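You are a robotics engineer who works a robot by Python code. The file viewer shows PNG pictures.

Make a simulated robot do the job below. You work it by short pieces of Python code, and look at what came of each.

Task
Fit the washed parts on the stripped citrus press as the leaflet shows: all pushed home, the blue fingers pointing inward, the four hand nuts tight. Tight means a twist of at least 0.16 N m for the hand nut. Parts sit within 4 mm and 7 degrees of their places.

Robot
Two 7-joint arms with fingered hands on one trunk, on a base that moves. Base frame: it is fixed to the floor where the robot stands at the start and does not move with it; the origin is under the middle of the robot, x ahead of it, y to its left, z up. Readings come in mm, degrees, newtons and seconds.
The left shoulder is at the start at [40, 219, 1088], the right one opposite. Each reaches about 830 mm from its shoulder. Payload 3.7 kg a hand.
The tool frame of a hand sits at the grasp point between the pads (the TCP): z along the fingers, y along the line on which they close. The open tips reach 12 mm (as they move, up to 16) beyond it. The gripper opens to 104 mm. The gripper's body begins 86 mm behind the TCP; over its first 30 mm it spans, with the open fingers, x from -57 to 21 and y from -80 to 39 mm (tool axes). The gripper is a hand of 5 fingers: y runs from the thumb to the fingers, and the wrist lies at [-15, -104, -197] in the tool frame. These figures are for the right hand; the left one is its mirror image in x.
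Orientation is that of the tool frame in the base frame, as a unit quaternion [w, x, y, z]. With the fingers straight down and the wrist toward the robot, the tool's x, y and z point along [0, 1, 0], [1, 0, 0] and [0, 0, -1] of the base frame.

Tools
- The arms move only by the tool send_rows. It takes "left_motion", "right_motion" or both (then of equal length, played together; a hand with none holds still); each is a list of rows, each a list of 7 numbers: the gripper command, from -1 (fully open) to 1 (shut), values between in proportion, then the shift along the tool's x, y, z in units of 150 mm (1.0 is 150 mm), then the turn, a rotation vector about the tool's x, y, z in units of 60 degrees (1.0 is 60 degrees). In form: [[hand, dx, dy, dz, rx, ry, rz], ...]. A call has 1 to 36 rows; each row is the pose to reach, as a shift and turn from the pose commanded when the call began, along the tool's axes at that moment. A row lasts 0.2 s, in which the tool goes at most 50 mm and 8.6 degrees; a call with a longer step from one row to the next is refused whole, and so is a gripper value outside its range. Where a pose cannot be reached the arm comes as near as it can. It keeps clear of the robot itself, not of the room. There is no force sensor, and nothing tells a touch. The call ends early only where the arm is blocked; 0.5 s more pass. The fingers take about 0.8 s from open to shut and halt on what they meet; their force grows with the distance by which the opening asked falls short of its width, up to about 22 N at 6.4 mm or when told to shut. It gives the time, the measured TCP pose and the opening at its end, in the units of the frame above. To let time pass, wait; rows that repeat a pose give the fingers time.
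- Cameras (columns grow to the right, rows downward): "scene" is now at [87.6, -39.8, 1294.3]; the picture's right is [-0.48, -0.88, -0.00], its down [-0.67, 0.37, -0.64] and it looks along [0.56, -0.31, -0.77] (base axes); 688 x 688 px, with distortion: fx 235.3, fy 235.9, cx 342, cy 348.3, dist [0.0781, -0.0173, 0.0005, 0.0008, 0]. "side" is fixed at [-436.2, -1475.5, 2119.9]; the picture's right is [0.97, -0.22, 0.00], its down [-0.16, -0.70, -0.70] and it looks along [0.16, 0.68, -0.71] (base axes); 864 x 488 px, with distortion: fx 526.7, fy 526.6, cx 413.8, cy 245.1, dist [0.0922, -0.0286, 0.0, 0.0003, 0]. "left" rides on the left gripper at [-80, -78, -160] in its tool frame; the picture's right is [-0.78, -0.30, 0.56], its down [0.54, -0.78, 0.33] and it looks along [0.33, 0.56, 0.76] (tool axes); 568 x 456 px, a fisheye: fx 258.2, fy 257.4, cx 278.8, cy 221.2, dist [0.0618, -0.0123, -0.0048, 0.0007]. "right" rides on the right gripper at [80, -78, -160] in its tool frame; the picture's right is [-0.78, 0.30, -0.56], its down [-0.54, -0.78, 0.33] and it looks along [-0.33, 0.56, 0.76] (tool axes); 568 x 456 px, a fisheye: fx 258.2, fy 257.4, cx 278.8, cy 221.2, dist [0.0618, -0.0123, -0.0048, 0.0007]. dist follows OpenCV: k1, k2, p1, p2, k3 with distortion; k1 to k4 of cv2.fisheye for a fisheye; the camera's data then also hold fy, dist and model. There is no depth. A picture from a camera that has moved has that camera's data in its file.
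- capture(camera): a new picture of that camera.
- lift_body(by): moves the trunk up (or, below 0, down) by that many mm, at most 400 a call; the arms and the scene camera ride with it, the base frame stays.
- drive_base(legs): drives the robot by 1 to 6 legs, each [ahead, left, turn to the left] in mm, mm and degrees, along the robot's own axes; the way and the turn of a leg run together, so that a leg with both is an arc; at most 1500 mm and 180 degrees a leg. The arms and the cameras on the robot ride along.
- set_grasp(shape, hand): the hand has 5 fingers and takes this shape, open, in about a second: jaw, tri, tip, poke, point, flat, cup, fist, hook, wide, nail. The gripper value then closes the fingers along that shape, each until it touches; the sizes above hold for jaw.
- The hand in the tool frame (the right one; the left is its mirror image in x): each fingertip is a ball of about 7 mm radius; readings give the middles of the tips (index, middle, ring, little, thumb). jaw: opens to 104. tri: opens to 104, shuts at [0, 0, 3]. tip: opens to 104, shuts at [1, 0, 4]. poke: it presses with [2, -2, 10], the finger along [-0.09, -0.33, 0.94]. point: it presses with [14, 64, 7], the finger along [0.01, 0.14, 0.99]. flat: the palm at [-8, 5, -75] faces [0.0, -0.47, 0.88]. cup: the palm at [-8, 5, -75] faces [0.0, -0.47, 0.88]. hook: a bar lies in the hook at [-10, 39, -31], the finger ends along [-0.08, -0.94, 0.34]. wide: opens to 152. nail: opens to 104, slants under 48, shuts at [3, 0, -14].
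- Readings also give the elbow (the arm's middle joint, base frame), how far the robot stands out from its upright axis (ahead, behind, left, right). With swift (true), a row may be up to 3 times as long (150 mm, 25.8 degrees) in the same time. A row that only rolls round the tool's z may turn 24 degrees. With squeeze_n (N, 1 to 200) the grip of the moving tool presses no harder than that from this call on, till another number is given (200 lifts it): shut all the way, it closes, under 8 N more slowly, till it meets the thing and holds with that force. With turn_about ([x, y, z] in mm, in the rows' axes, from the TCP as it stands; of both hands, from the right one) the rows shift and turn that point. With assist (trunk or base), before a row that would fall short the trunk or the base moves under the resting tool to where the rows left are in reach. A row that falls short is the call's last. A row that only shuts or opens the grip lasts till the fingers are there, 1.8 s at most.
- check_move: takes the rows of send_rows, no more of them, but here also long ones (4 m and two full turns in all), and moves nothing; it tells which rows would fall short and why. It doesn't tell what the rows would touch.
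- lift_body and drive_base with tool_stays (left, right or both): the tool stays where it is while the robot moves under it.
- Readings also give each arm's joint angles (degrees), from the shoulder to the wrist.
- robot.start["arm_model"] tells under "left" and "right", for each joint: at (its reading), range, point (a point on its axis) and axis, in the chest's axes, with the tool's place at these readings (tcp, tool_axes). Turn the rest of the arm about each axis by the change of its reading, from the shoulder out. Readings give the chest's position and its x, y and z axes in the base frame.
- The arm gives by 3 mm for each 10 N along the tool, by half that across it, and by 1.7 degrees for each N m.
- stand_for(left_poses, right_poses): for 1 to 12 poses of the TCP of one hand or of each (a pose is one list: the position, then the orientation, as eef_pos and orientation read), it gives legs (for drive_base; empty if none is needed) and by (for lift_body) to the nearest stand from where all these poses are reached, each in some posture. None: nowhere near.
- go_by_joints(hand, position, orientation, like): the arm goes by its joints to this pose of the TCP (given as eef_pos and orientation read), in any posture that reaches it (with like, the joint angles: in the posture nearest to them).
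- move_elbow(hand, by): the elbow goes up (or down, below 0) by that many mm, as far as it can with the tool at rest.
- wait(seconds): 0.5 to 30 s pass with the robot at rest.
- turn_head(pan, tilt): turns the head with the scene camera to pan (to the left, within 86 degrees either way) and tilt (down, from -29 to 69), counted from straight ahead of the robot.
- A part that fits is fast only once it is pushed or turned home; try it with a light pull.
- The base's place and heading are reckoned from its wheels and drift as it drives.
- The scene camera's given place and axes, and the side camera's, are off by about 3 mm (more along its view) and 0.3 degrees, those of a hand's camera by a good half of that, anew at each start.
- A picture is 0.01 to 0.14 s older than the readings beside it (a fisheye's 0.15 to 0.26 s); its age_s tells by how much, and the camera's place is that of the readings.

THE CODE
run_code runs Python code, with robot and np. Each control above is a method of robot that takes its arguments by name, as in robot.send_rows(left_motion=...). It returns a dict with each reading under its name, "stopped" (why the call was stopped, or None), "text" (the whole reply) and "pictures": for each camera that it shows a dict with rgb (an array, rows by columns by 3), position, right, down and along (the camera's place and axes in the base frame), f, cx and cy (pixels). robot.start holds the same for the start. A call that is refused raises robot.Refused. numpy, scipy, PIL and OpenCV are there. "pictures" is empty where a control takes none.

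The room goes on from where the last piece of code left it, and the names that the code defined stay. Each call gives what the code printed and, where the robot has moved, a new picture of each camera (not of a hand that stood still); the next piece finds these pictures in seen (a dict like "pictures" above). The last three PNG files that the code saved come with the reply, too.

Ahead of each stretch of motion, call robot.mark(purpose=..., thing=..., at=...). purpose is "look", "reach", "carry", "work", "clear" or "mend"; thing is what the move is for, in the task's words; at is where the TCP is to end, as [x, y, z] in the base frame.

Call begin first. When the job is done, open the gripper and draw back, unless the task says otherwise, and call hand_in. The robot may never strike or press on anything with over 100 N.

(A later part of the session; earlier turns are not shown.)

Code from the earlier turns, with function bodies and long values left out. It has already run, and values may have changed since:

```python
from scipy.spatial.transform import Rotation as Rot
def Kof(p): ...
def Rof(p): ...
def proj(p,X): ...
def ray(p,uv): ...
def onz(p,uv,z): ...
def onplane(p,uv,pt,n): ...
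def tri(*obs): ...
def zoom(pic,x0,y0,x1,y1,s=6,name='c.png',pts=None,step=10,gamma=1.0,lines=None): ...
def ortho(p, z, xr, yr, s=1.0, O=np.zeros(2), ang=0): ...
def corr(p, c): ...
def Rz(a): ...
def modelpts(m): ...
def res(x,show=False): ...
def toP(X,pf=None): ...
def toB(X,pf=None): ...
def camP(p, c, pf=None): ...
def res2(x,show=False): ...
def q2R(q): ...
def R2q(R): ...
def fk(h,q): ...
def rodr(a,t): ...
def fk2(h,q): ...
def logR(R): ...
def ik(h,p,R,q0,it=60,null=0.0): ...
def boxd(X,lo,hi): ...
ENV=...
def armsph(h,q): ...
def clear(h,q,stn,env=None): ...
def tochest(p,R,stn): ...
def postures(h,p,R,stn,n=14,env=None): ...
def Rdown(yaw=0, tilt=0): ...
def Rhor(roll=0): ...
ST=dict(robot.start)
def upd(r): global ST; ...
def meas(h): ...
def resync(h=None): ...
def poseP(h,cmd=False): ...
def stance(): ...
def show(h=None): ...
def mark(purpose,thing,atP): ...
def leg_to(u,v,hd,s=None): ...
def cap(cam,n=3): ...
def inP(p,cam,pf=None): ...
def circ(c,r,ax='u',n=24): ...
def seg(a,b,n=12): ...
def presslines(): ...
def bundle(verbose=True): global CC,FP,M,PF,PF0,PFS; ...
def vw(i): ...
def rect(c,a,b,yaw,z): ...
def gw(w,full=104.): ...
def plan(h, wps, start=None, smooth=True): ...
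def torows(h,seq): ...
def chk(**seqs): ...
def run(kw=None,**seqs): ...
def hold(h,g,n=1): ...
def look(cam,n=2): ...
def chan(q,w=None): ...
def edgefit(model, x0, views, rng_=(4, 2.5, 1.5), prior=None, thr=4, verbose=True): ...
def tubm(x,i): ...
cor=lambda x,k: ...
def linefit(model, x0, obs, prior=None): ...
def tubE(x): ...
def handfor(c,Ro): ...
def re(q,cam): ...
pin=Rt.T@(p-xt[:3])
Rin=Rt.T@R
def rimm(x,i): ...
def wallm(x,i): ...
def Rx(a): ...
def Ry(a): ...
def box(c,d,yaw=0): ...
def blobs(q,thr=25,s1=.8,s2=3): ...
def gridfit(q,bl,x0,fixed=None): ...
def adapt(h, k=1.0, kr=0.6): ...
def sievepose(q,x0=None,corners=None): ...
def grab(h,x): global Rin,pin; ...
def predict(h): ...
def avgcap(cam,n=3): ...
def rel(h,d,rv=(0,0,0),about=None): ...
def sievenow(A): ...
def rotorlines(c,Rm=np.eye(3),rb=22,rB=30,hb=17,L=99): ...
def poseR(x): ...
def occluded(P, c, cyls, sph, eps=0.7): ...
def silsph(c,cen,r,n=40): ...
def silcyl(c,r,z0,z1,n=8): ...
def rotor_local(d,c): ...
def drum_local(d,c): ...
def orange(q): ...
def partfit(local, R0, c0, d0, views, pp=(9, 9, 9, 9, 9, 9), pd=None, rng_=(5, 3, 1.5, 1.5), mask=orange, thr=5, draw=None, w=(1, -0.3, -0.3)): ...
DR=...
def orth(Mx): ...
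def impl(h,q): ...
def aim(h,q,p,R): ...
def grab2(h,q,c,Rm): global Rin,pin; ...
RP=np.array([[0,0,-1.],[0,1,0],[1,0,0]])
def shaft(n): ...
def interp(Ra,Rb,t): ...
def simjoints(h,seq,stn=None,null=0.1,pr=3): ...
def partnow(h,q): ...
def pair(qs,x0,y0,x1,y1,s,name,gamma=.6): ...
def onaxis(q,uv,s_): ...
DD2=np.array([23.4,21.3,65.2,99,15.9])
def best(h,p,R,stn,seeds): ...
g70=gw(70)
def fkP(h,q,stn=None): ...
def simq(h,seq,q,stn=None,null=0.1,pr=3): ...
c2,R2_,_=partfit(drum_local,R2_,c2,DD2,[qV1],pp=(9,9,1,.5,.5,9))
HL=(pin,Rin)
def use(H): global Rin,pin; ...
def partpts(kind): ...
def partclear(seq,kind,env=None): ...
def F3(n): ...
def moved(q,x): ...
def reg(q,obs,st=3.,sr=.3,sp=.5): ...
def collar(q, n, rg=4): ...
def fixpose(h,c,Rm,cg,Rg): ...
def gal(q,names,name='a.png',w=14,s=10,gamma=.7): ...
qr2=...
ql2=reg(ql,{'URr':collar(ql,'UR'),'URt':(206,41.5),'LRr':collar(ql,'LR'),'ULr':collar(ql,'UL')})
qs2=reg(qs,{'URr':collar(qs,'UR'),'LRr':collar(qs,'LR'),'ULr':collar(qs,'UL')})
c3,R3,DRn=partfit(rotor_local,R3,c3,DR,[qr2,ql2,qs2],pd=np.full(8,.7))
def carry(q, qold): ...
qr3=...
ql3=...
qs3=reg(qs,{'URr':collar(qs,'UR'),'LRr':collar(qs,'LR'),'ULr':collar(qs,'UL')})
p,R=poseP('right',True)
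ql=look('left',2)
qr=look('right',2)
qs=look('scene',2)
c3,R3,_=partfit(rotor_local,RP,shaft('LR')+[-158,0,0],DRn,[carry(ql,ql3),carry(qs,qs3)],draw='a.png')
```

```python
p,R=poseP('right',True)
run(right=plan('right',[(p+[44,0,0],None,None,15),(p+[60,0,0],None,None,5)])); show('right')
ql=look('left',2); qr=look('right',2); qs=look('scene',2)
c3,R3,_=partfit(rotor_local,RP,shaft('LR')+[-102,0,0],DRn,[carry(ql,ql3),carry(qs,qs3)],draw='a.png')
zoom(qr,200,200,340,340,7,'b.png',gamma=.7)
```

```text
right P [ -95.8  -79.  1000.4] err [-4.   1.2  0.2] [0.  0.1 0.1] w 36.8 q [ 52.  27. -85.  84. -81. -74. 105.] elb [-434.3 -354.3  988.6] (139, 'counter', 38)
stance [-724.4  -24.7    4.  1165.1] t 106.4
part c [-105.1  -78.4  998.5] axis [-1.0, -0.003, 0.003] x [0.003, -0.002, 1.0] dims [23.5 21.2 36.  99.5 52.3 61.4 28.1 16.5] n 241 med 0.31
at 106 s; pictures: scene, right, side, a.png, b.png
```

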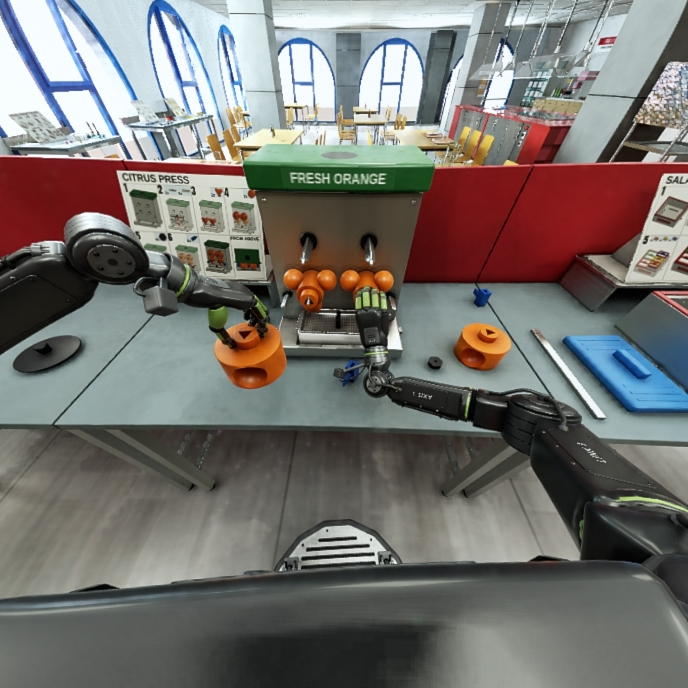

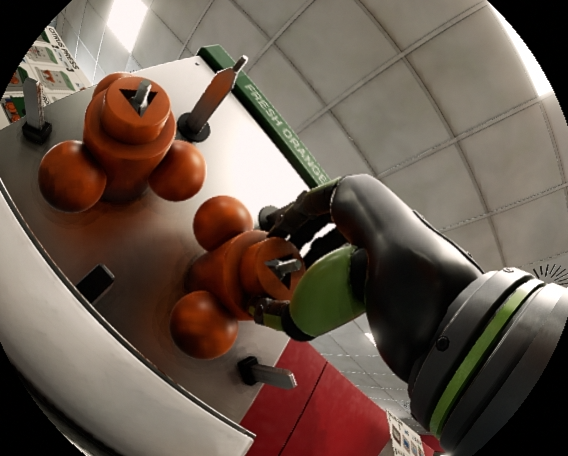

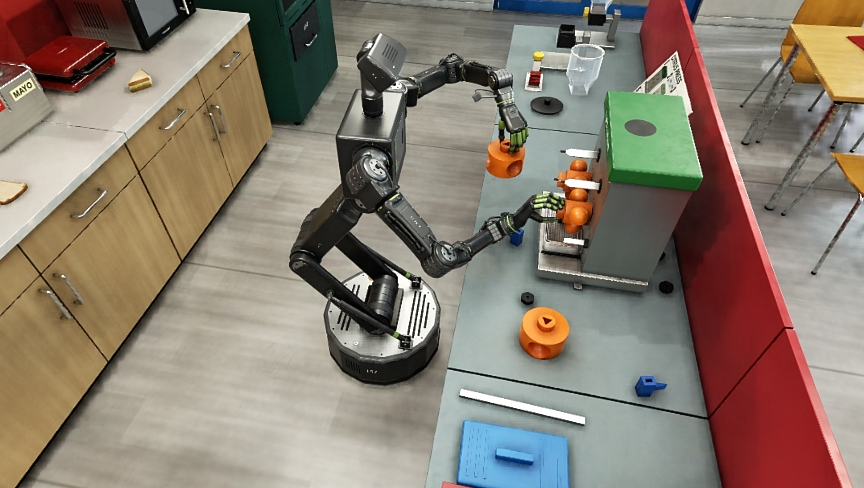

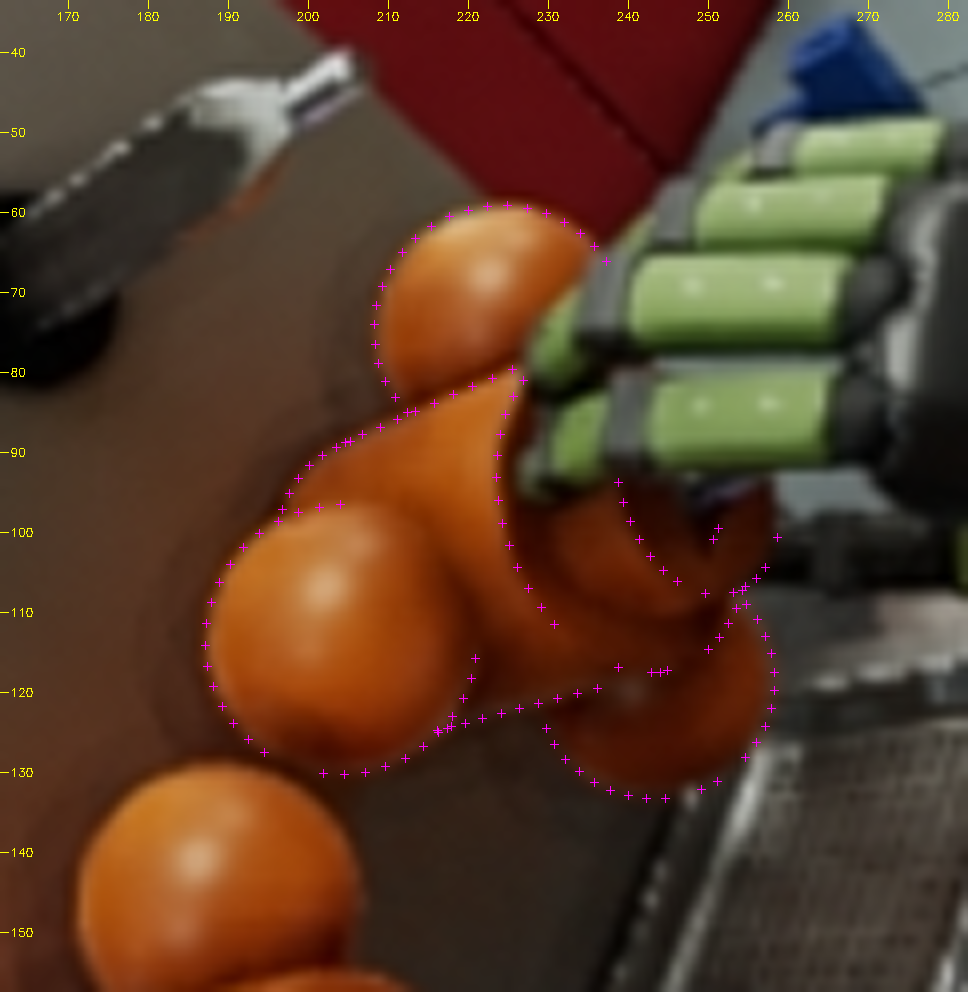

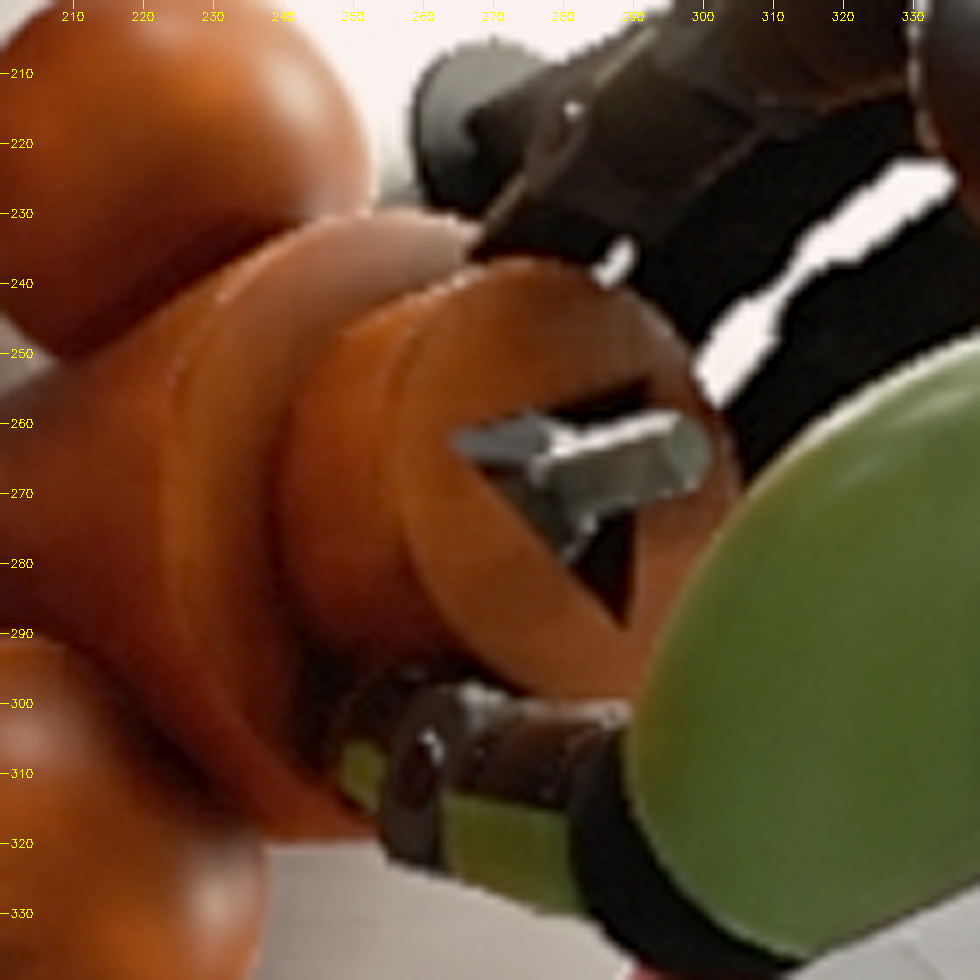

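```python
qPeg=qr; qq=carry(qr,qr3)
for n in('LL','LR'): partfit(rotor_local,RP,shaft(n)+[-103,0,0],DRn,[qq])
for n in('LL','LR'): partfit(rotor_local,RP,shaft(n)+[-103,0,0],DRn,[carry(qs,qs3)])
use(HL); pt,Rt=handfor(shaft('UL')+[-250,0,0],RP); print(pt,np.round(Rt,2))
p0,R0=poseP('left',True); Rm_=R0@Rot.from_rotvec(.5*logR(R0.T@Rt)).as_matrix()
sL=plan('left',[((-285,135,1080),Rm_,None,35,6),(pt,Rt,None,32,6)])
ENV['rotL']=((-104,-2,919),(3,160,1054)); ENV['rotR']=((-104,-160,919),(3,2,1054))
partclear(sL,'drum'); simjoints('left',sL)
p,R=poseP('right',True); psi2=22.
sR=plan('right',[(p+[-75,0,0],None,None,22),((-200,-230,1010),Rdown(10,50),None,35),((-140,-410,990),Rdown(psi2),None,35),(np.array([-105,-443,898])+Rdown(psi2)@[2.5,0,-35],None,None,25)],start=(p+[-5,0,0],R,g70))
simjoints('right',sR)
```

```text
part c [-103.7   77.7  999.8] axis [-1.0, -0.006, 0.0] x [0.0, -0.003, 1.0] dims [23.5 21.2 36.  99.5 52.3 61.4 28.1 16.5] n 109 med 0.26
part c [-104.   -79.   999.3] axis [-1.0, 0.009, -0.005] x [-0.005, 0.0, 1.0] dims [23.5 21.2 36.  99.5 52.3 61.4 28.1 16.5] n 103 med 0.31
part c [-103.4   78.8  998.4] axis [-1.0, 0.006, -0.011] x [-0.011, 0.005, 1.0] dims [23.5 21.2 36.  99.5 52.3 61.4 28.1 16.5] n 191 med 0.21
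part c [-101.8  -75.1  999.4] axis [-0.998, 0.059, 0.016] x [0.018, 0.026, 0.999] dims [23.5 21.2 36.  99.5 52.3 61.4 28.1 16.5] n 108 med 0.11
[-241.8   75.6 1112.2] [[ 0. -0.  1.]
 [ 1. -0. -0.]
 [ 0.  1.  0.]]
[('rotL', 110), ('rotL', 103), ('shL', 95), ('shL', 87), ('shL', 80), ('shL', 74), ('shL', 69), ('shL', 65), ('shL', 61), ('shL', 55), ('shL', 49), ('shL', 44), ('shL', 39), ('shL', 36), ('shL', 36), ('shL', 40), ('shL', 43), ('shL', 36), ('shL', 33)]
0 [ 82.  60. -66. 118.  88. -65.   6.] 0.0 (198, 'shL', 226)
3 [ 77.  66. -65. 130.  69. -52.  21.] 0.0 (161, 'shL', 255)
6 [ 67.  69. -62. 140.  37. -46.  44.] 0.0 (133, 'shL', 277)
9 [ 52.  64. -58. 143.   1. -51.  62.] 21.3 (136, 'shL', 278)
12 [ 39.  51. -57. 142. -31. -57.  69.] 0.0 (118, 'counter', 240)
15 [ 30.  37. -57. 133. -61. -57.  77.] 0.0 (119, 'counter', 191)
18 [ 28.  28. -57. 124. -81. -58.  86.] 0.0 (119, 'counter', 157)
0 [ 49.  29. -83.  88. -82. -75. 102.] 0.0 (140, 'counter', 37)
3 [ 41.  33. -79. 100. -85. -74.  95.] 0.0 (145, 'counter', 42)
6 [ 37.  50. -68. 122. -59. -64.  91.] 0.0 (163, 'counter', 116)
9 [ 40.  72. -60. 132. -22. -51.  92.] 0.0 (196, 'counter', 197)
12 [ 58.  81. -64. 119.  37. -34.  51.] 0.0 (207, 'rotR', 239)
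15 [ 72.  73. -66.  92.  84. -53.   1.] 0.0 (204, 'rotR', 246)
18 [ 72.  64. -65.  70.  90. -59. -16.] 0.0 (200, 'rotR', 243)
20 [ 70.  61. -64.  64.  90. -58. -21.] 0.0 (199, 'rotR', 243)
at 106 s; pictures: none, as the robot has not moved
```

```python
Rm_=R0@Rot.from_rotvec(.5*logR(R0.T@Rt)).as_matrix()
sL=plan('left',[((-262,110,1045),Rm_,None,35,6),(pt,Rt,None,32,6)])
partclear(sL,'drum'); simjoints('left',sL,pr=2)
mark('clear','ball rotor',p+[-75,0,0])
run(right=[(p+[-5,0,0],R,1.0),(p+[-5,0,0],R,g70)]); show('right')
mark('carry','cup drum',pt)
run(left=[(p0,R0,1.0)]*2+sL,right=sR); show()
ql=look('left',3); qr=look('right',3); qs=look('scene',3)
c2,R2_,_=partfit(drum_local,R2_,[-105,-443,898],DD2,[qr],pp=(9,9,1.5,.5,.5,9),draw='a.png'); print(np.degrees(np.arctan2(R2_[1,0],R2_[0,0])))
c_,R_=partnow('left',ql); c_,R_,_=partfit(drum_local,R_,c_,DD2,[ql],draw='b.png'); grab2('left',ql,c_,R_); HL=(pin,Rin)
gal(ql,['ULr','ULt','URr','URt','LRt','LLt','pegRt','pegLt','scL','scR'],'c.png')
```

```text
[('rotL', 107), ('rotL', 98), ('shL', 87), ('shL', 75), ('shL', 64), ('shL', 56), ('shL', 48), ('shL', 41), ('shL', 36), ('shL', 32), ('shL', 29), ('shL', 27), ('shL', 25), ('shL', 25), ('shL', 26), ('shL', 31), ('shL', 40), ('shL', 35), ('shL', 33)]
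0 [ 82.  59. -67. 118.  87. -65.   6.] 0.0 (199, 'shL', 222)
2 [ 78.  62. -66. 125.  74. -55.  16.] 0.0 (178, 'shL', 234)
4 [ 72.  64. -66. 132.  54. -49.  31.] 0.0 (160, 'shL', 244)
6 [ 63.  62. -63. 137.  29. -48.  46.] 0.0 (149, 'shL', 252)
8 [ 52.  58. -60. 139.   5. -50.  57.] 0.0 (143, 'shL', 257)
10 [ 42.  53. -58. 140. -16. -53.  63.] 0.0 (133, 'counter', 243)
12 [ 35.  46. -56. 138. -35. -54.  67.] 0.0 (126, 'counter', 220)
14 [ 29.  38. -54. 133. -54. -53.  72.] 0.0 (120, 'counter', 194)
16 [ 26.  30. -54. 127. -73. -53.  81.] 0.0 (115, 'counter', 169)
18 [ 25.  26. -54. 124. -82. -54.  86.] 0.0 (113, 'counter', 157)
right P [ -96.1  -80.  1000.2] err [0.7 0.2 0. ] [0.  0.1 0.1] w 71.3 q [ 52.  28. -85.  84. -81. -74. 104.] elb [-433.9 -354.3  987.5] (140, 'counter', 39)
stance [-722.   -23.6    4.  1165.1] t 107.7
left P [-241.3   77.7 1113.6] err [0.4 2.1 1.4] [0.1 0.2 0.1] w 33.6 q [ 28.  29. -56. 125. -80. -57.  86.] elb [-568.3  344.2  917.7] (118, 'counter', 159)
right P [-106.1 -442.4  932.6] err [-0.2 -1.8 -0.4] [-0.   0.3 -0. ] w 70.8 q [ 80.  63. -80.  66.  97. -54. -20.] elb [-491.6 -503.2 1140.3] (198, 'rotR', 243)
stance [-721.   -28.4    4.  1165.5] t 112.9
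part c [-104.8 -441.4  899.6] axis [-0.001, -0.001, 1.0] x [0.928, 0.374, 0.001] dims [23.4 21.3 65.2 99.  15.9] n 161 med 0.22
21.949022193254855
part c [-250.4   79.4 1109.1] axis [-0.999, 0.037, 0.031] x [0.029, -0.058, 0.998] dims [23.4 21.3 65.2 99.  15.9] n 93 med 0.25
part in tool [  3.   -1.8 -10. ] axis [0.031, 0.035, -0.999]
at 113 s; pictures: scene, right, left, side, b.png, t.png, c.png
```

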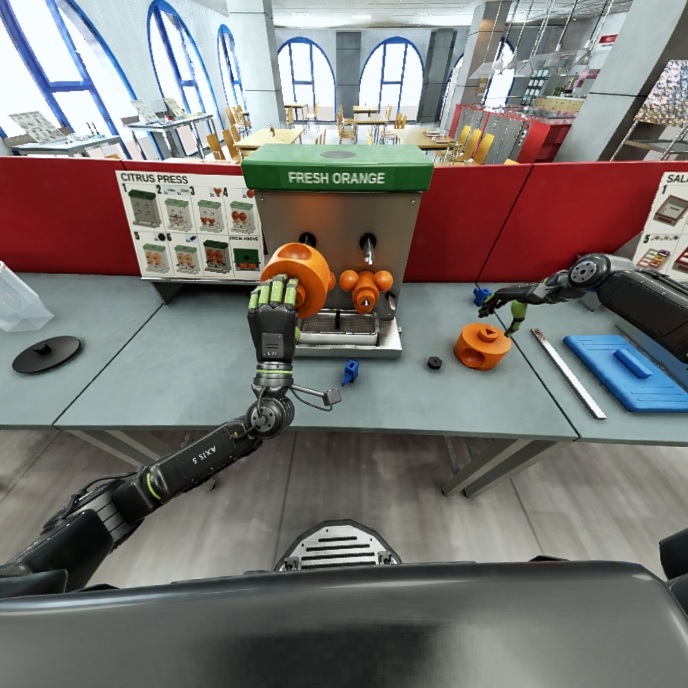

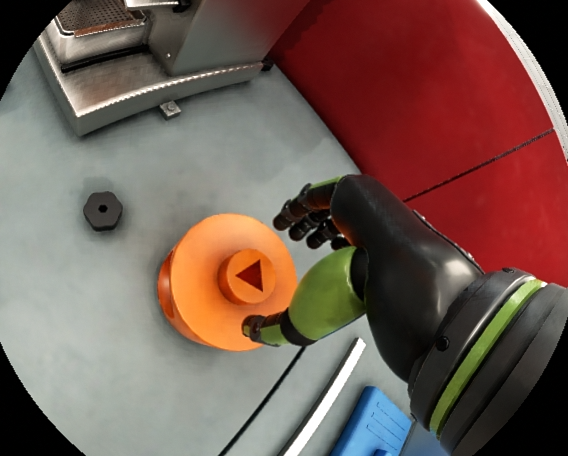

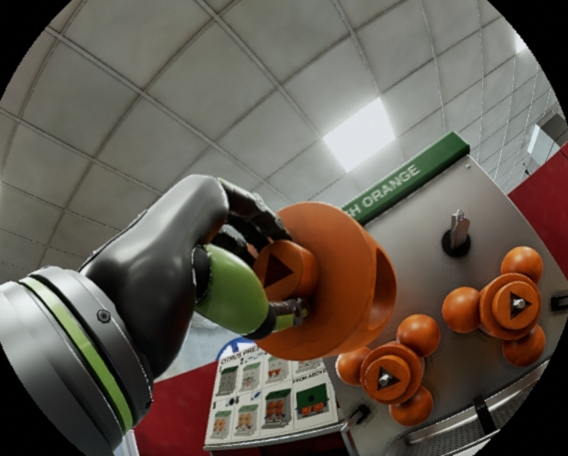

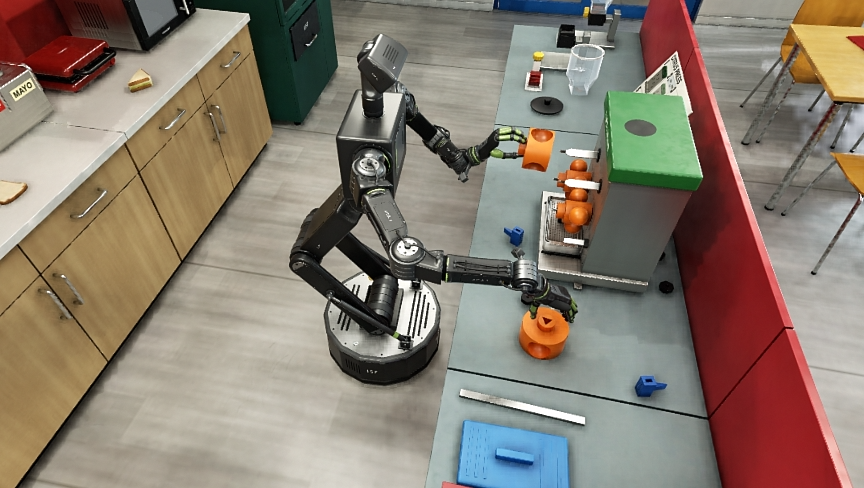

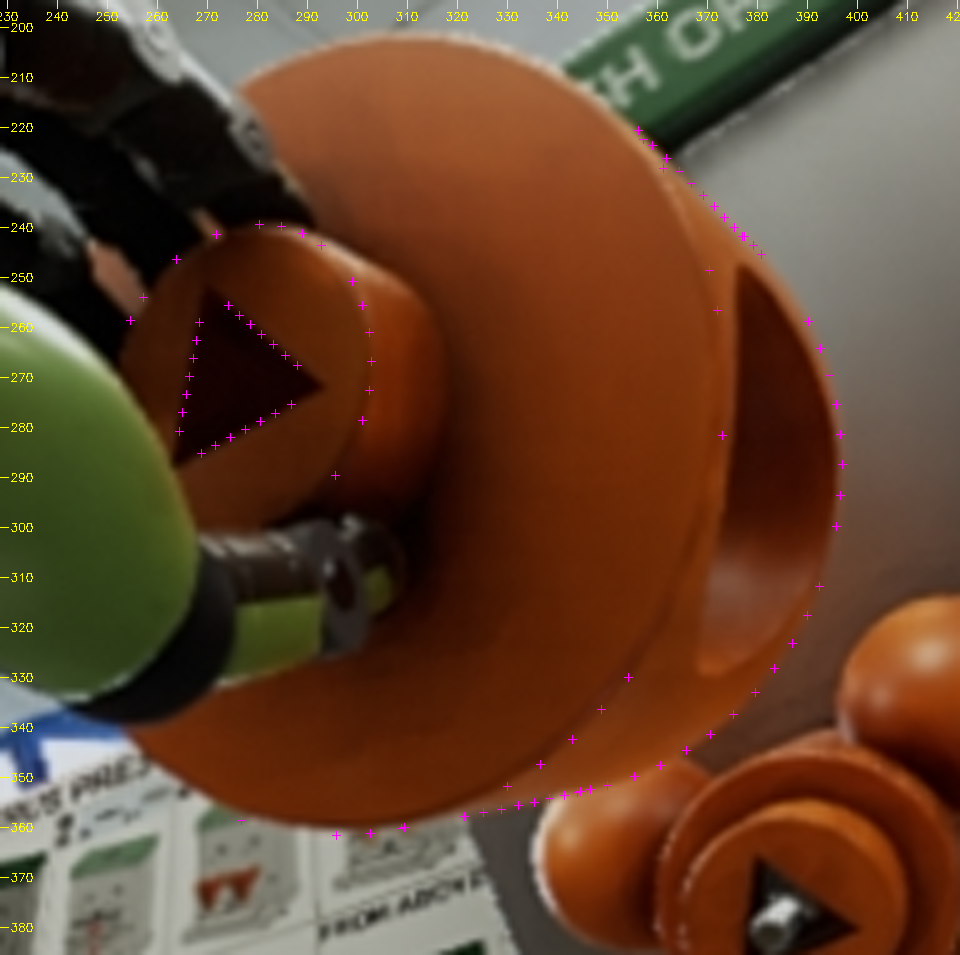

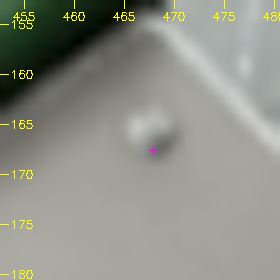

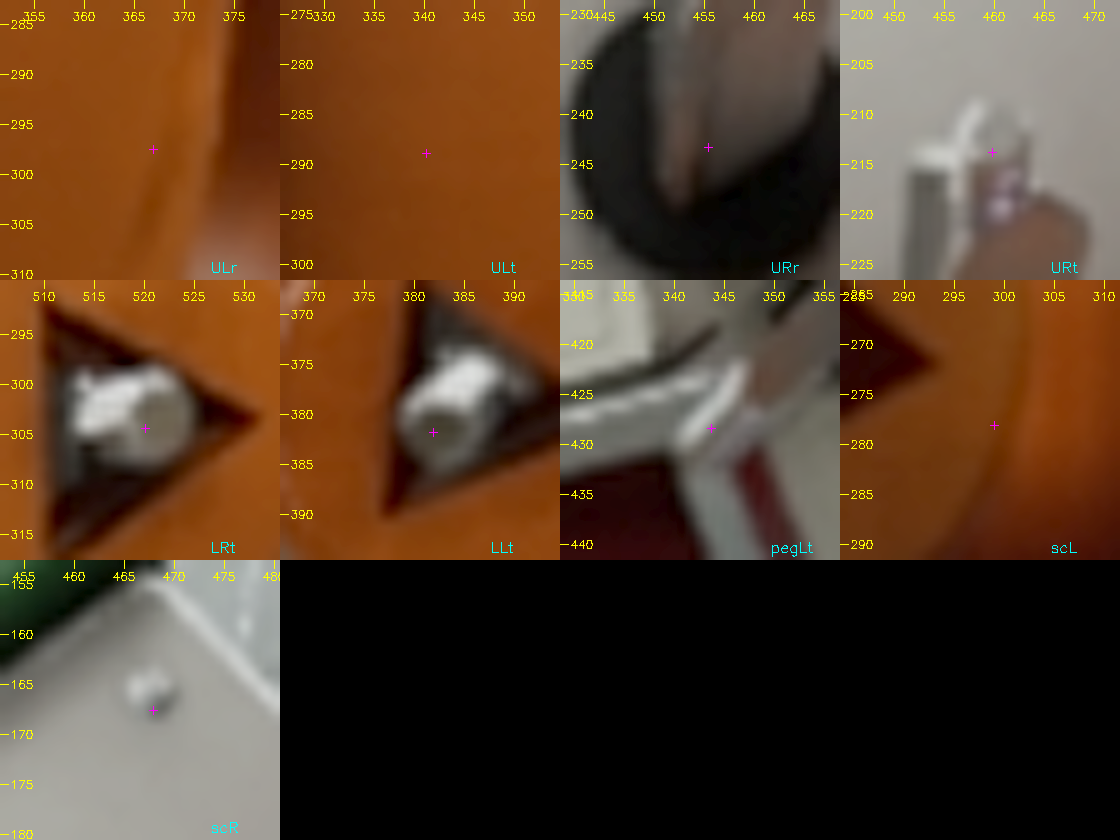

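```python
ql2=reg(ql,{'URr':collar(ql,'UR'),'URt':(460.3,211.7),'LRt':(521.5,303.3),'LLt':(381.9,381.2),'pegLt':(344.3,427),'scR':(467.7,166)})
qs2=reg(qs,{'URr':collar(qs,'UR')},st=1,sr=.1); qd=look('side',3)
anyor=lambda q:(q['rgb'][...,0].astype(float)>1.15*q['rgb'][...,1])&(q['rgb'][...,0].astype(float)>1.4*q['rgb'][...,2])
for V,dr in(([ql2],'a.png'),([qs2],None),([ql2,qs2],None)):
    c3,R3,_=partfit(drum_local,R_,c_,DD2,V,rng_=(8,5,3,1.5,1.5),mask=anyor,thr=3,draw=dr); print('   mouth',c3-99*R3[:,2])
c3,R3,DDn=partfit(drum_local,R3,c3,DD2,[qs2,ql2],pd=np.array([.7,.7,.7,2,.7]),mask=anyor,thr=3,draw='b.png'); print('   mouth',c3-99*R3[:,2])
zoom(ql,200,335,345,455,8,'c.png',step=50)
```

```text
UR collar [455.7 242.2] dr 0.39 n 34
reg [1.5 0.5 0.1] [0.0, 0.15, 0.11] res [[0.0, -0.3], [-0.1, 0.4], [-0.4, -0.2], [0.3, -0.2], [-0.3, 0.8], [0.4, 0.0]]
UR collar [367.4 241.7] dr 0.09 n 33
reg [ 0.1 -0.1  0.2] [-0.0, -0.02, -0.01] res [[0.0, -0.1]]
part c [-248.2   80.4 1108.9] axis [-0.999, 0.038, 0.036] x [0.034, -0.057, 0.998] dims [23.4 21.3 65.2 99.  15.9] n 123 med 0.27
   mouth [-149.4   76.7 1105.3]
part c [-248.3   81.3 1109. ] axis [-0.998, 0.048, 0.028] x [0.022, -0.116, 0.993] dims [23.4 21.3 65.2 99.  15.9] n 116 med 0.17
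   mouth [-149.4   76.5 1106.2]
part c [-248.2   80.8 1108.9] axis [-0.999, 0.041, 0.035] x [0.032, -0.064, 0.997] dims [23.4 21.3 65.2 99.  15.9] n 247 med 0.36
   mouth [-149.3   76.7 1105.5]
part c [-247.7   81.  1109.4] axis [-0.998, 0.042, 0.04] x [0.037, -0.063, 0.997] dims [23.7 22.8 65.3 98.3 16.6] n 249 med 0.23
   mouth [-148.9   76.8 1105.4]
at 113 s; pictures: a.png, b.png, c.png
```

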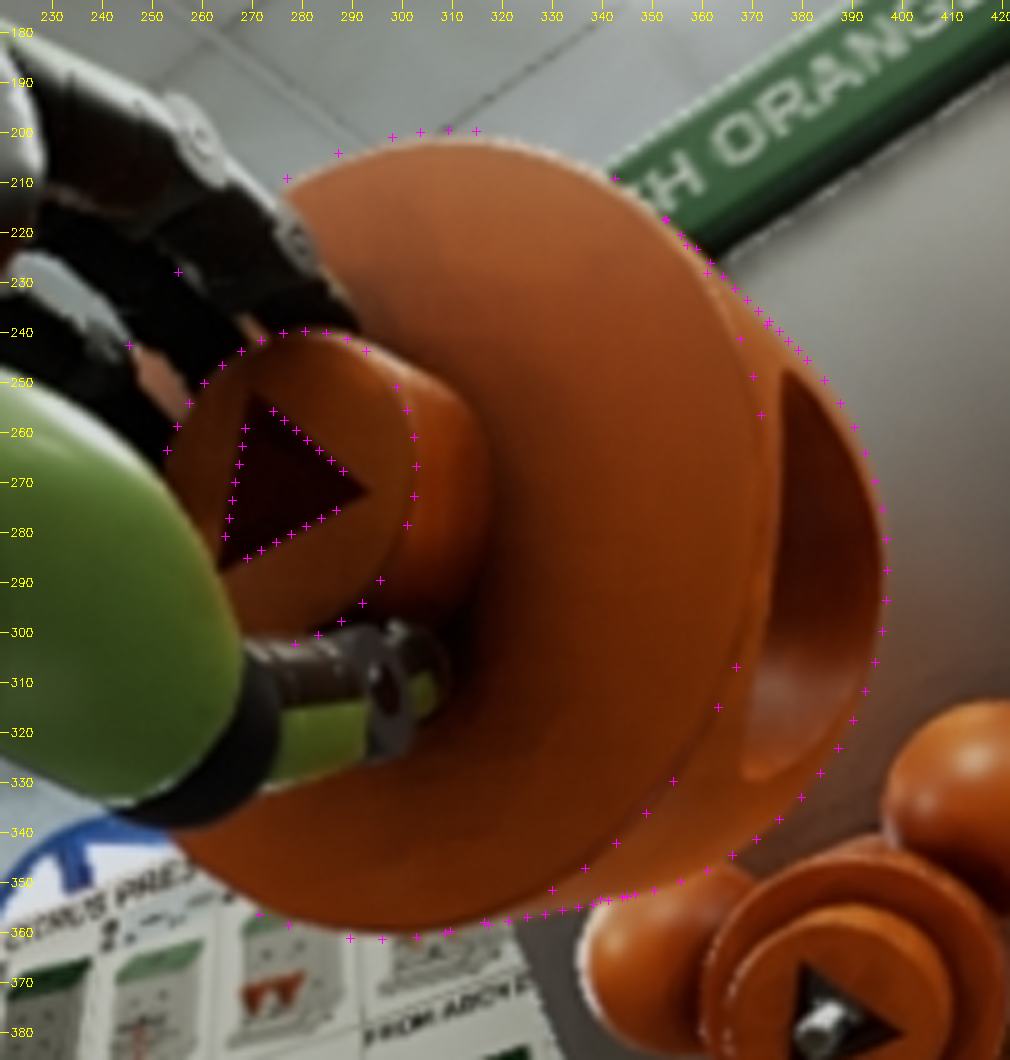

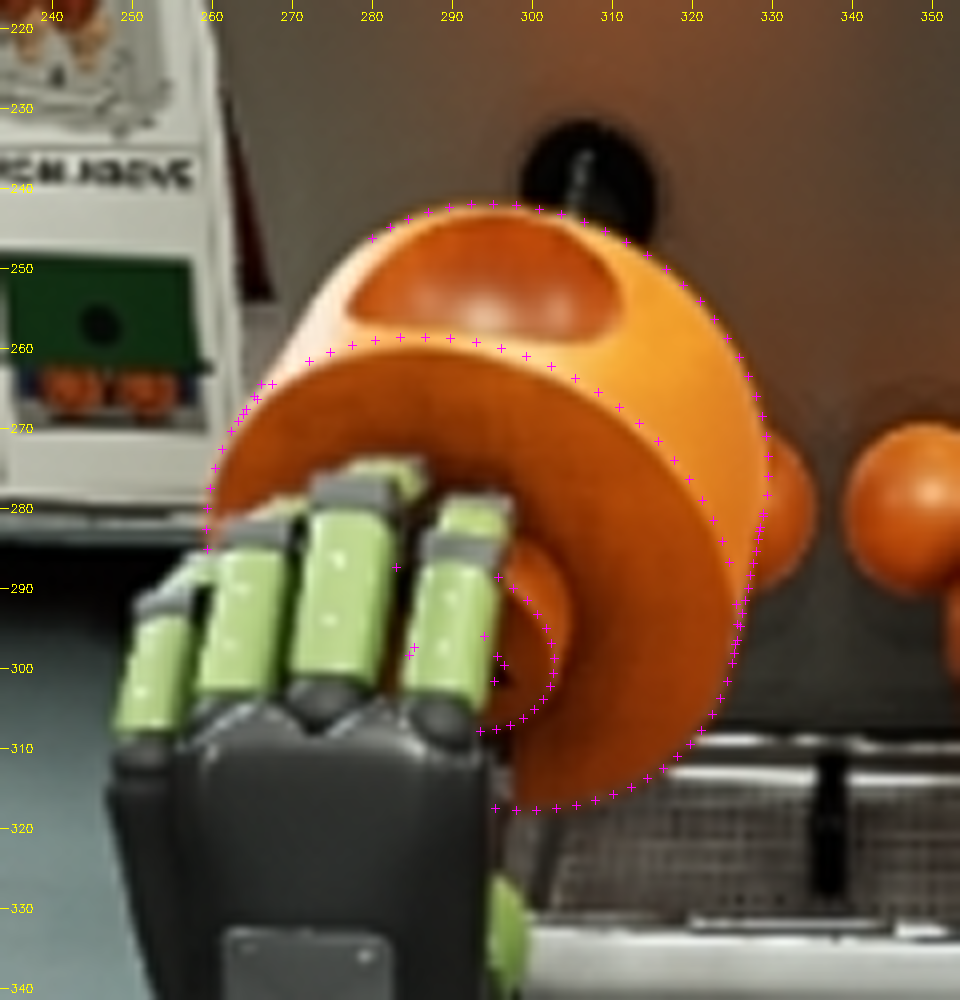

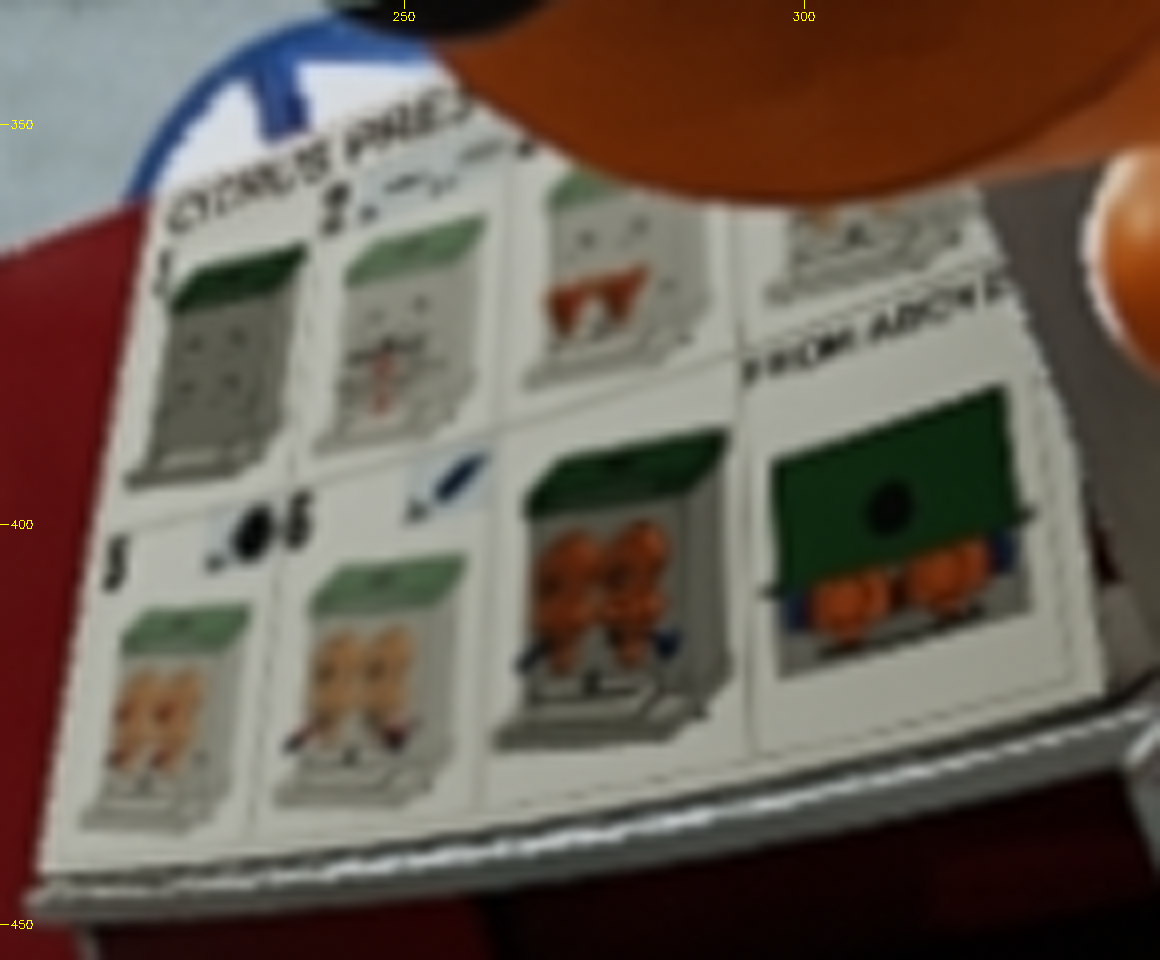

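```python
p,R=fixpose('left',c3,R3,shaft('UL')+[-228,0,0],RP)
pR,RR_=aim('right',qr,c2+Rdown(psi2)@[2.5,0,10.5],Rdown(psi2))
mark('work','cup drum',shaft('UL')+[-93,0,0])
run(left=plan('left',[(p,R,None,6,2)]),right=plan('right',[(pR+[0,0,12],RR_,None,17),(pR,RR_,None,8)]))
run({'squeeze_n':22},right=hold('right',1.0)); show()
ql=look('left',3); qs=look('scene',3)
gal(carry(ql,ql2),['URr','URt','LRt','LLt','pegRt','pegLt','scR'],'c.png')
```

```text
left P [-221.8   73.8 1114.7] err [ 0.2  0.4 -0.6] [-0.  -0.1 -0.2] w 33.7 q [ 29.  24. -56. 118. -85. -60.  91.] elb [-553.8  322.   916.1] (117, 'counter', 146)
right P [-104.8 -436.7  890.4] err [-0.3  0.6  1.3] [0.  0.2 0.2] w 51.9 q [ 74.  62. -80.  65.  98. -48. -22.] elb [-488.1 -501.9 1125.4] (199, 'counter', 204)
stance [-721.1  -28.2    4.  1165.7] t 115.3
at 115 s; pictures: scene, right, left, side, t.png, c.png
```

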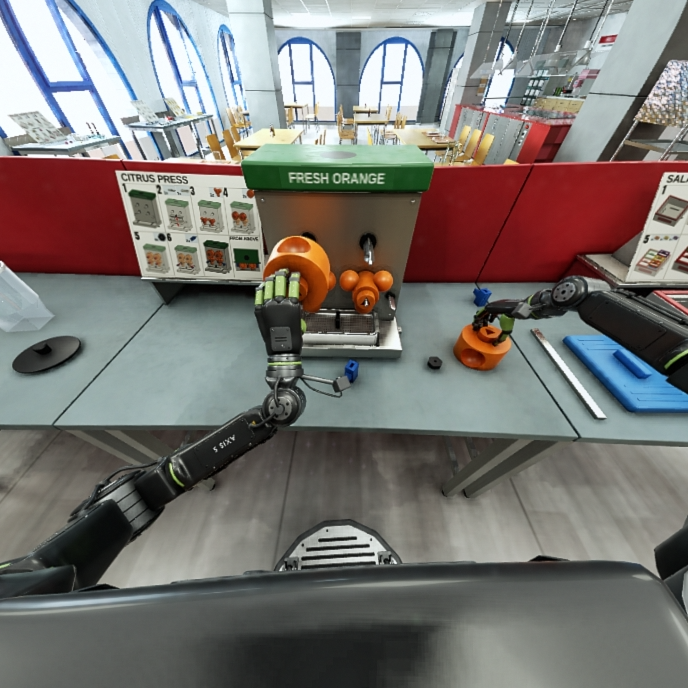

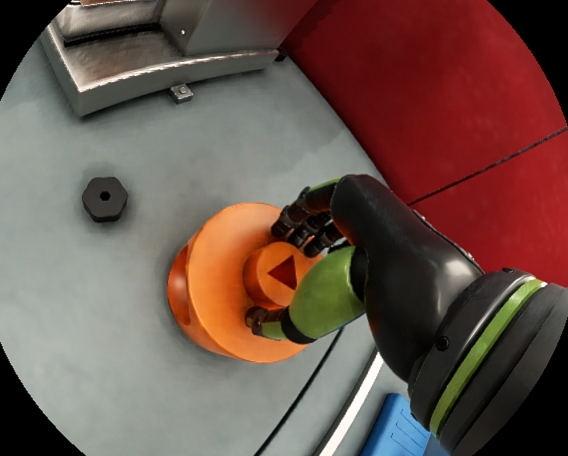

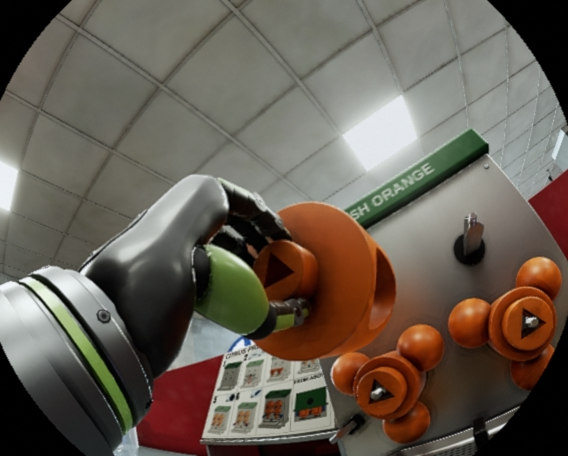

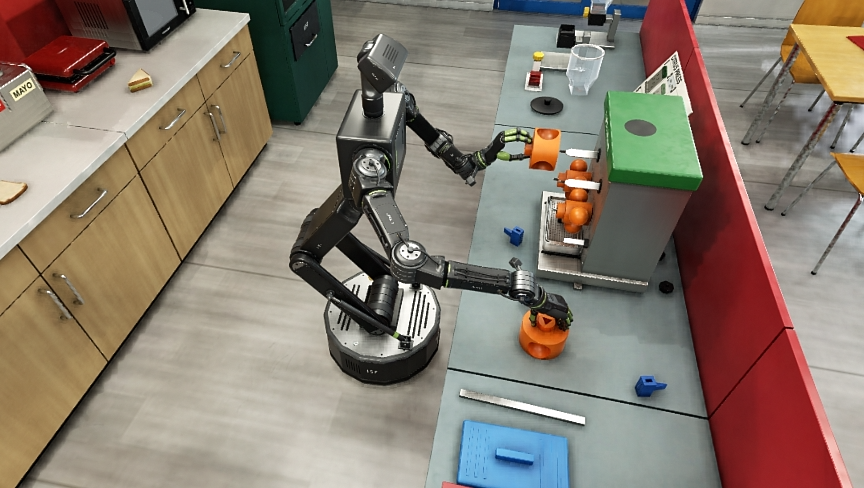

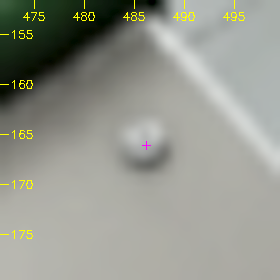

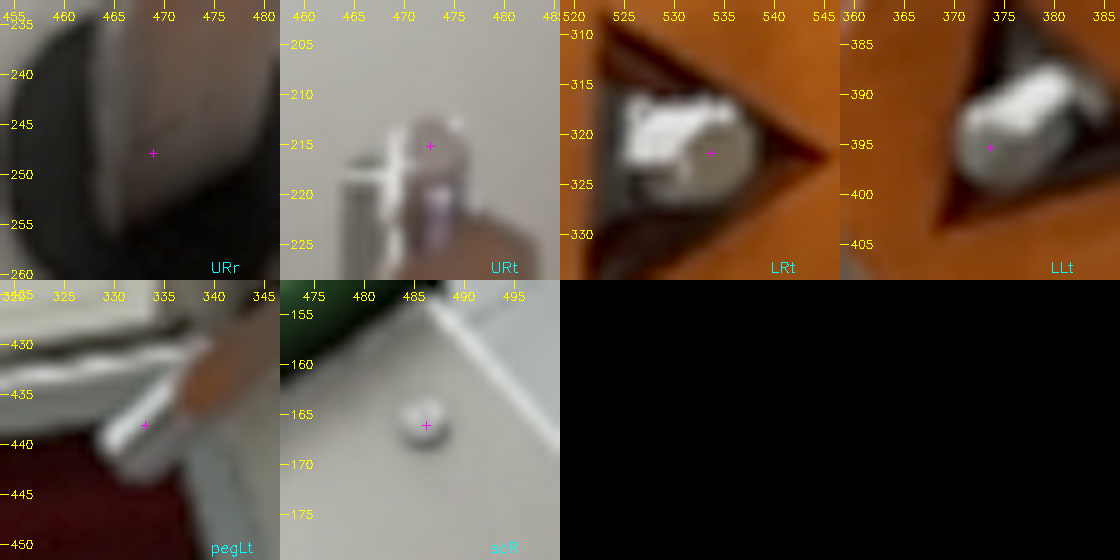

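```python
qr=look('right',3); print(ST['right_fingertips'])
c2b,R2b,_=partfit(drum_local,R2_,c2,DDn,[qr],mask=anyor,draw='a.png'); grab2('right',qr,c2b,R2b)
ql3=reg(ql,{'URr':collar(carry(ql,ql2),'UR'),'URt':(472.6,215.2),'LRt':(534.3,322.8),'LLt':(373.8,395.7),'pegLt':(333,437.5),'scR':(486,166.2)})
qs3=reg(qs,{'URr':collar(qs,'UR')},st=1,sr=.1)
for V in([ql3],[qs3],[ql3,qs3]):
    c3,R3,_=partfit(drum_local,RP,shaft('UL')+[-228,0,0],DDn,V,rng_=(5,3,1.5,1.5),mask=anyor,thr=3); print('   mouth',c3-99*R3[:,2])
```

```text
[[6.0, 31.9, 3.5], [-11.0, 30.9, 4.4], [-27.6, 29.8, -0.3], [-42.4, 31.9, -12.6], [0.1, -35.1, 2.8]]
part c [-104.4 -442.6  900. ] axis [-0.002, 0.003, 1.0] x [0.939, 0.343, 0.001] dims [23.7 22.8 65.3 98.3 16.6] n 143 med 0.25
part in tool [ -5.7  -0.4 -10.3] axis [0.004, 0.002, -1.0]
UR collar [469.1 248.7] dr 0.34 n 34
reg [1.5 0.6 0.4] [-0.03, 0.13, 0.09] res [[-0.1, -0.5], [0.2, 0.3], [-0.5, -0.4], [-0.1, -0.1], [0.0, 0.8], [0.4, 0.1]]
UR collar [367.4 241.8] dr 0.11 n 33
reg [ 0.1 -0.1  0.1] [-0.01, -0.02, -0.01] res [[0.1, -0.1]]
part c [-227.9   77.3 1112.1] axis [-1.0, -0.011, -0.004] x [-0.004, 0.017, 1.0] dims [23.7 22.8 65.3 98.3 16.6] n 117 med 0.21
   mouth [-128.9   78.4 1112.4]
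part c [-228.9   78.5 1110.1] axis [-1.0, 0.007, -0.023] x [-0.022, 0.112, 0.994] dims [23.7 22.8 65.3 98.3 16.6] n 116 med 0.27
   mouth [-129.9   77.9 1112.4]
part c [-228.4   77.1 1111.8] axis [-1.0, -0.012, -0.004] x [-0.004, 0.015, 1.0] dims [23.7 22.8 65.3 98.3 16.6] n 225 med 0.27
   mouth [-129.4   78.4 1112.2]
at 115 s; pictures: a.png
```

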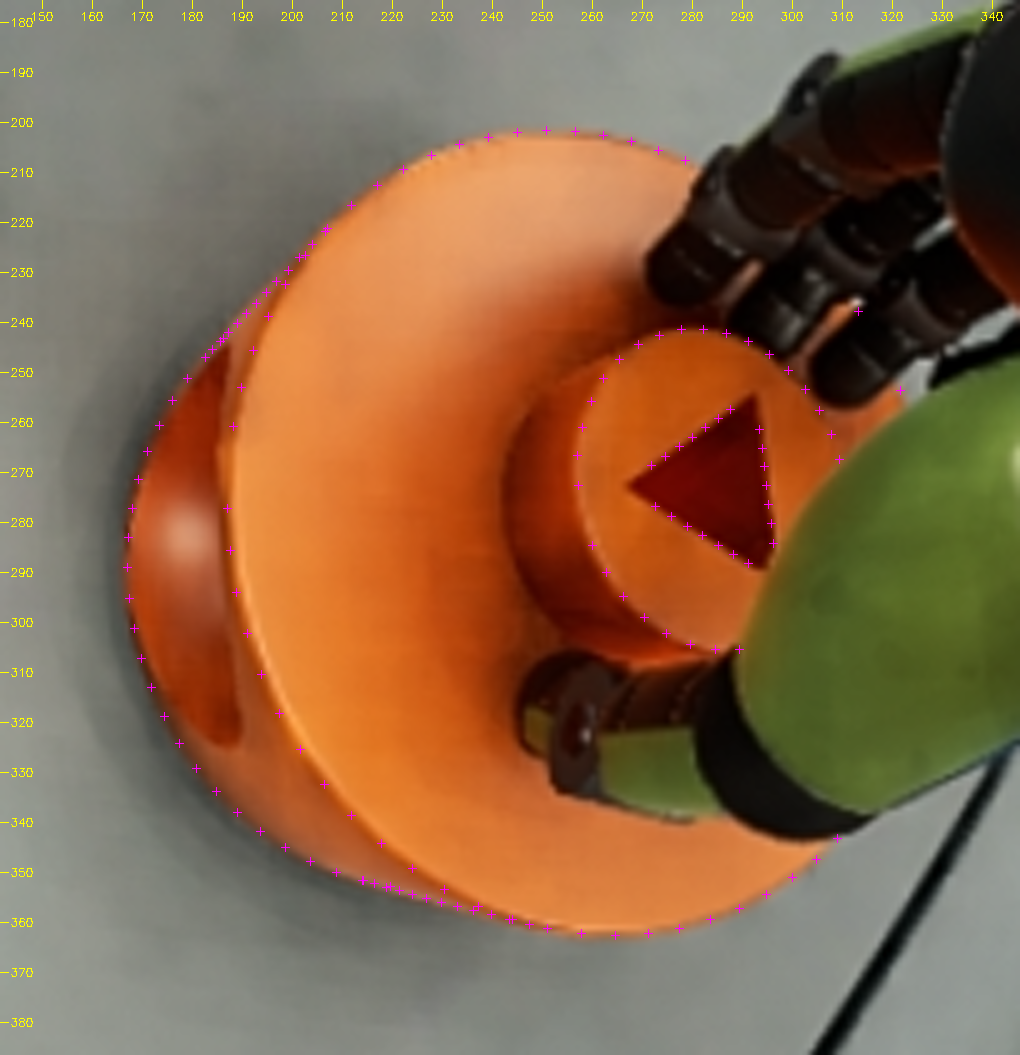

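```python
p,R=poseP('left',True); pr_,Rr_=poseP('right',True); pm,_=poseP('right')
pn=pr_+Rr_@[-3.0,0,0]+[0,0,2.3]; Rn=Rz(-1.5)@Rr_
sL=plan('left',[(p+[30,0,-.2],None,None,7),(p+[70,0,-.2],None,None,11)])
sR=[(pr_+[0,0,2.3],Rr_,gw(62))]*2+[(pn,Rn,gw(62))]*2+[(pn,Rn,1.0)]
run({'squeeze_n':22},left=sL,right=sR); show(); print(ST['right_fingertips'])
ql=look('left',2); qs=look('scene',2); qr=look('right',2)
c3,R3,_=partfit(drum_local,RP,shaft('UL')+[-158,0,0],DDn,[carry(ql,ql3),carry(qs,qs3)],mask=anyor,thr=3)
c2b,R2b,_=partfit(drum_local,R2b,c2b,DDn,[qr],mask=anyor,draw='a.png'); grab2('right',qr,c2b,R2b)
```

```text
left P [-150.3   74.5 1115.1] err [ 1.6  1.  -0. ] [-0.1 -0.1 -0.1] w 34.3 q [ 37.  21. -55. 104. -84. -56.  99.] elb [-514.6  305.4  929.4] (113, 'counter', 136)
right P [-103.7 -440.5  891.9] err [-0.4 -0.4  0.5] [0.  0.2 0.2] w 37.1 q [ 74.  62. -80.  65.  97. -48. -20.] elb [-490.4 -502.5 1125.5] (199, 'counter', 206)
stance [-720.6  -28.5    4.  1165.6] t 117.8
[[5.6, 24.9, 4.0], [-10.9, 25.5, 4.2], [-28.5, 18.4, -0.3], [-43.3, 19.9, -11.5], [1.0, -30.6, 3.0]]
part c [-157.6   78.  1111.6] axis [-1.0, -0.004, -0.002] x [-0.002, 0.021, 1.0] dims [23.7 22.8 65.3 98.3 16.6] n 255 med 0.18
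part c [-104.3 -443.3  900.2] axis [0.0, 0.001, 1.0] x [0.938, 0.346, -0.0] dims [23.7 22.8 65.3 98.3 16.6] n 150 med 0.25
part in tool [-2.4 -0.3 -9.3] axis [0.004, 0.002, -1.0]
at 118 s; pictures: scene, right, left, side, a.png
```

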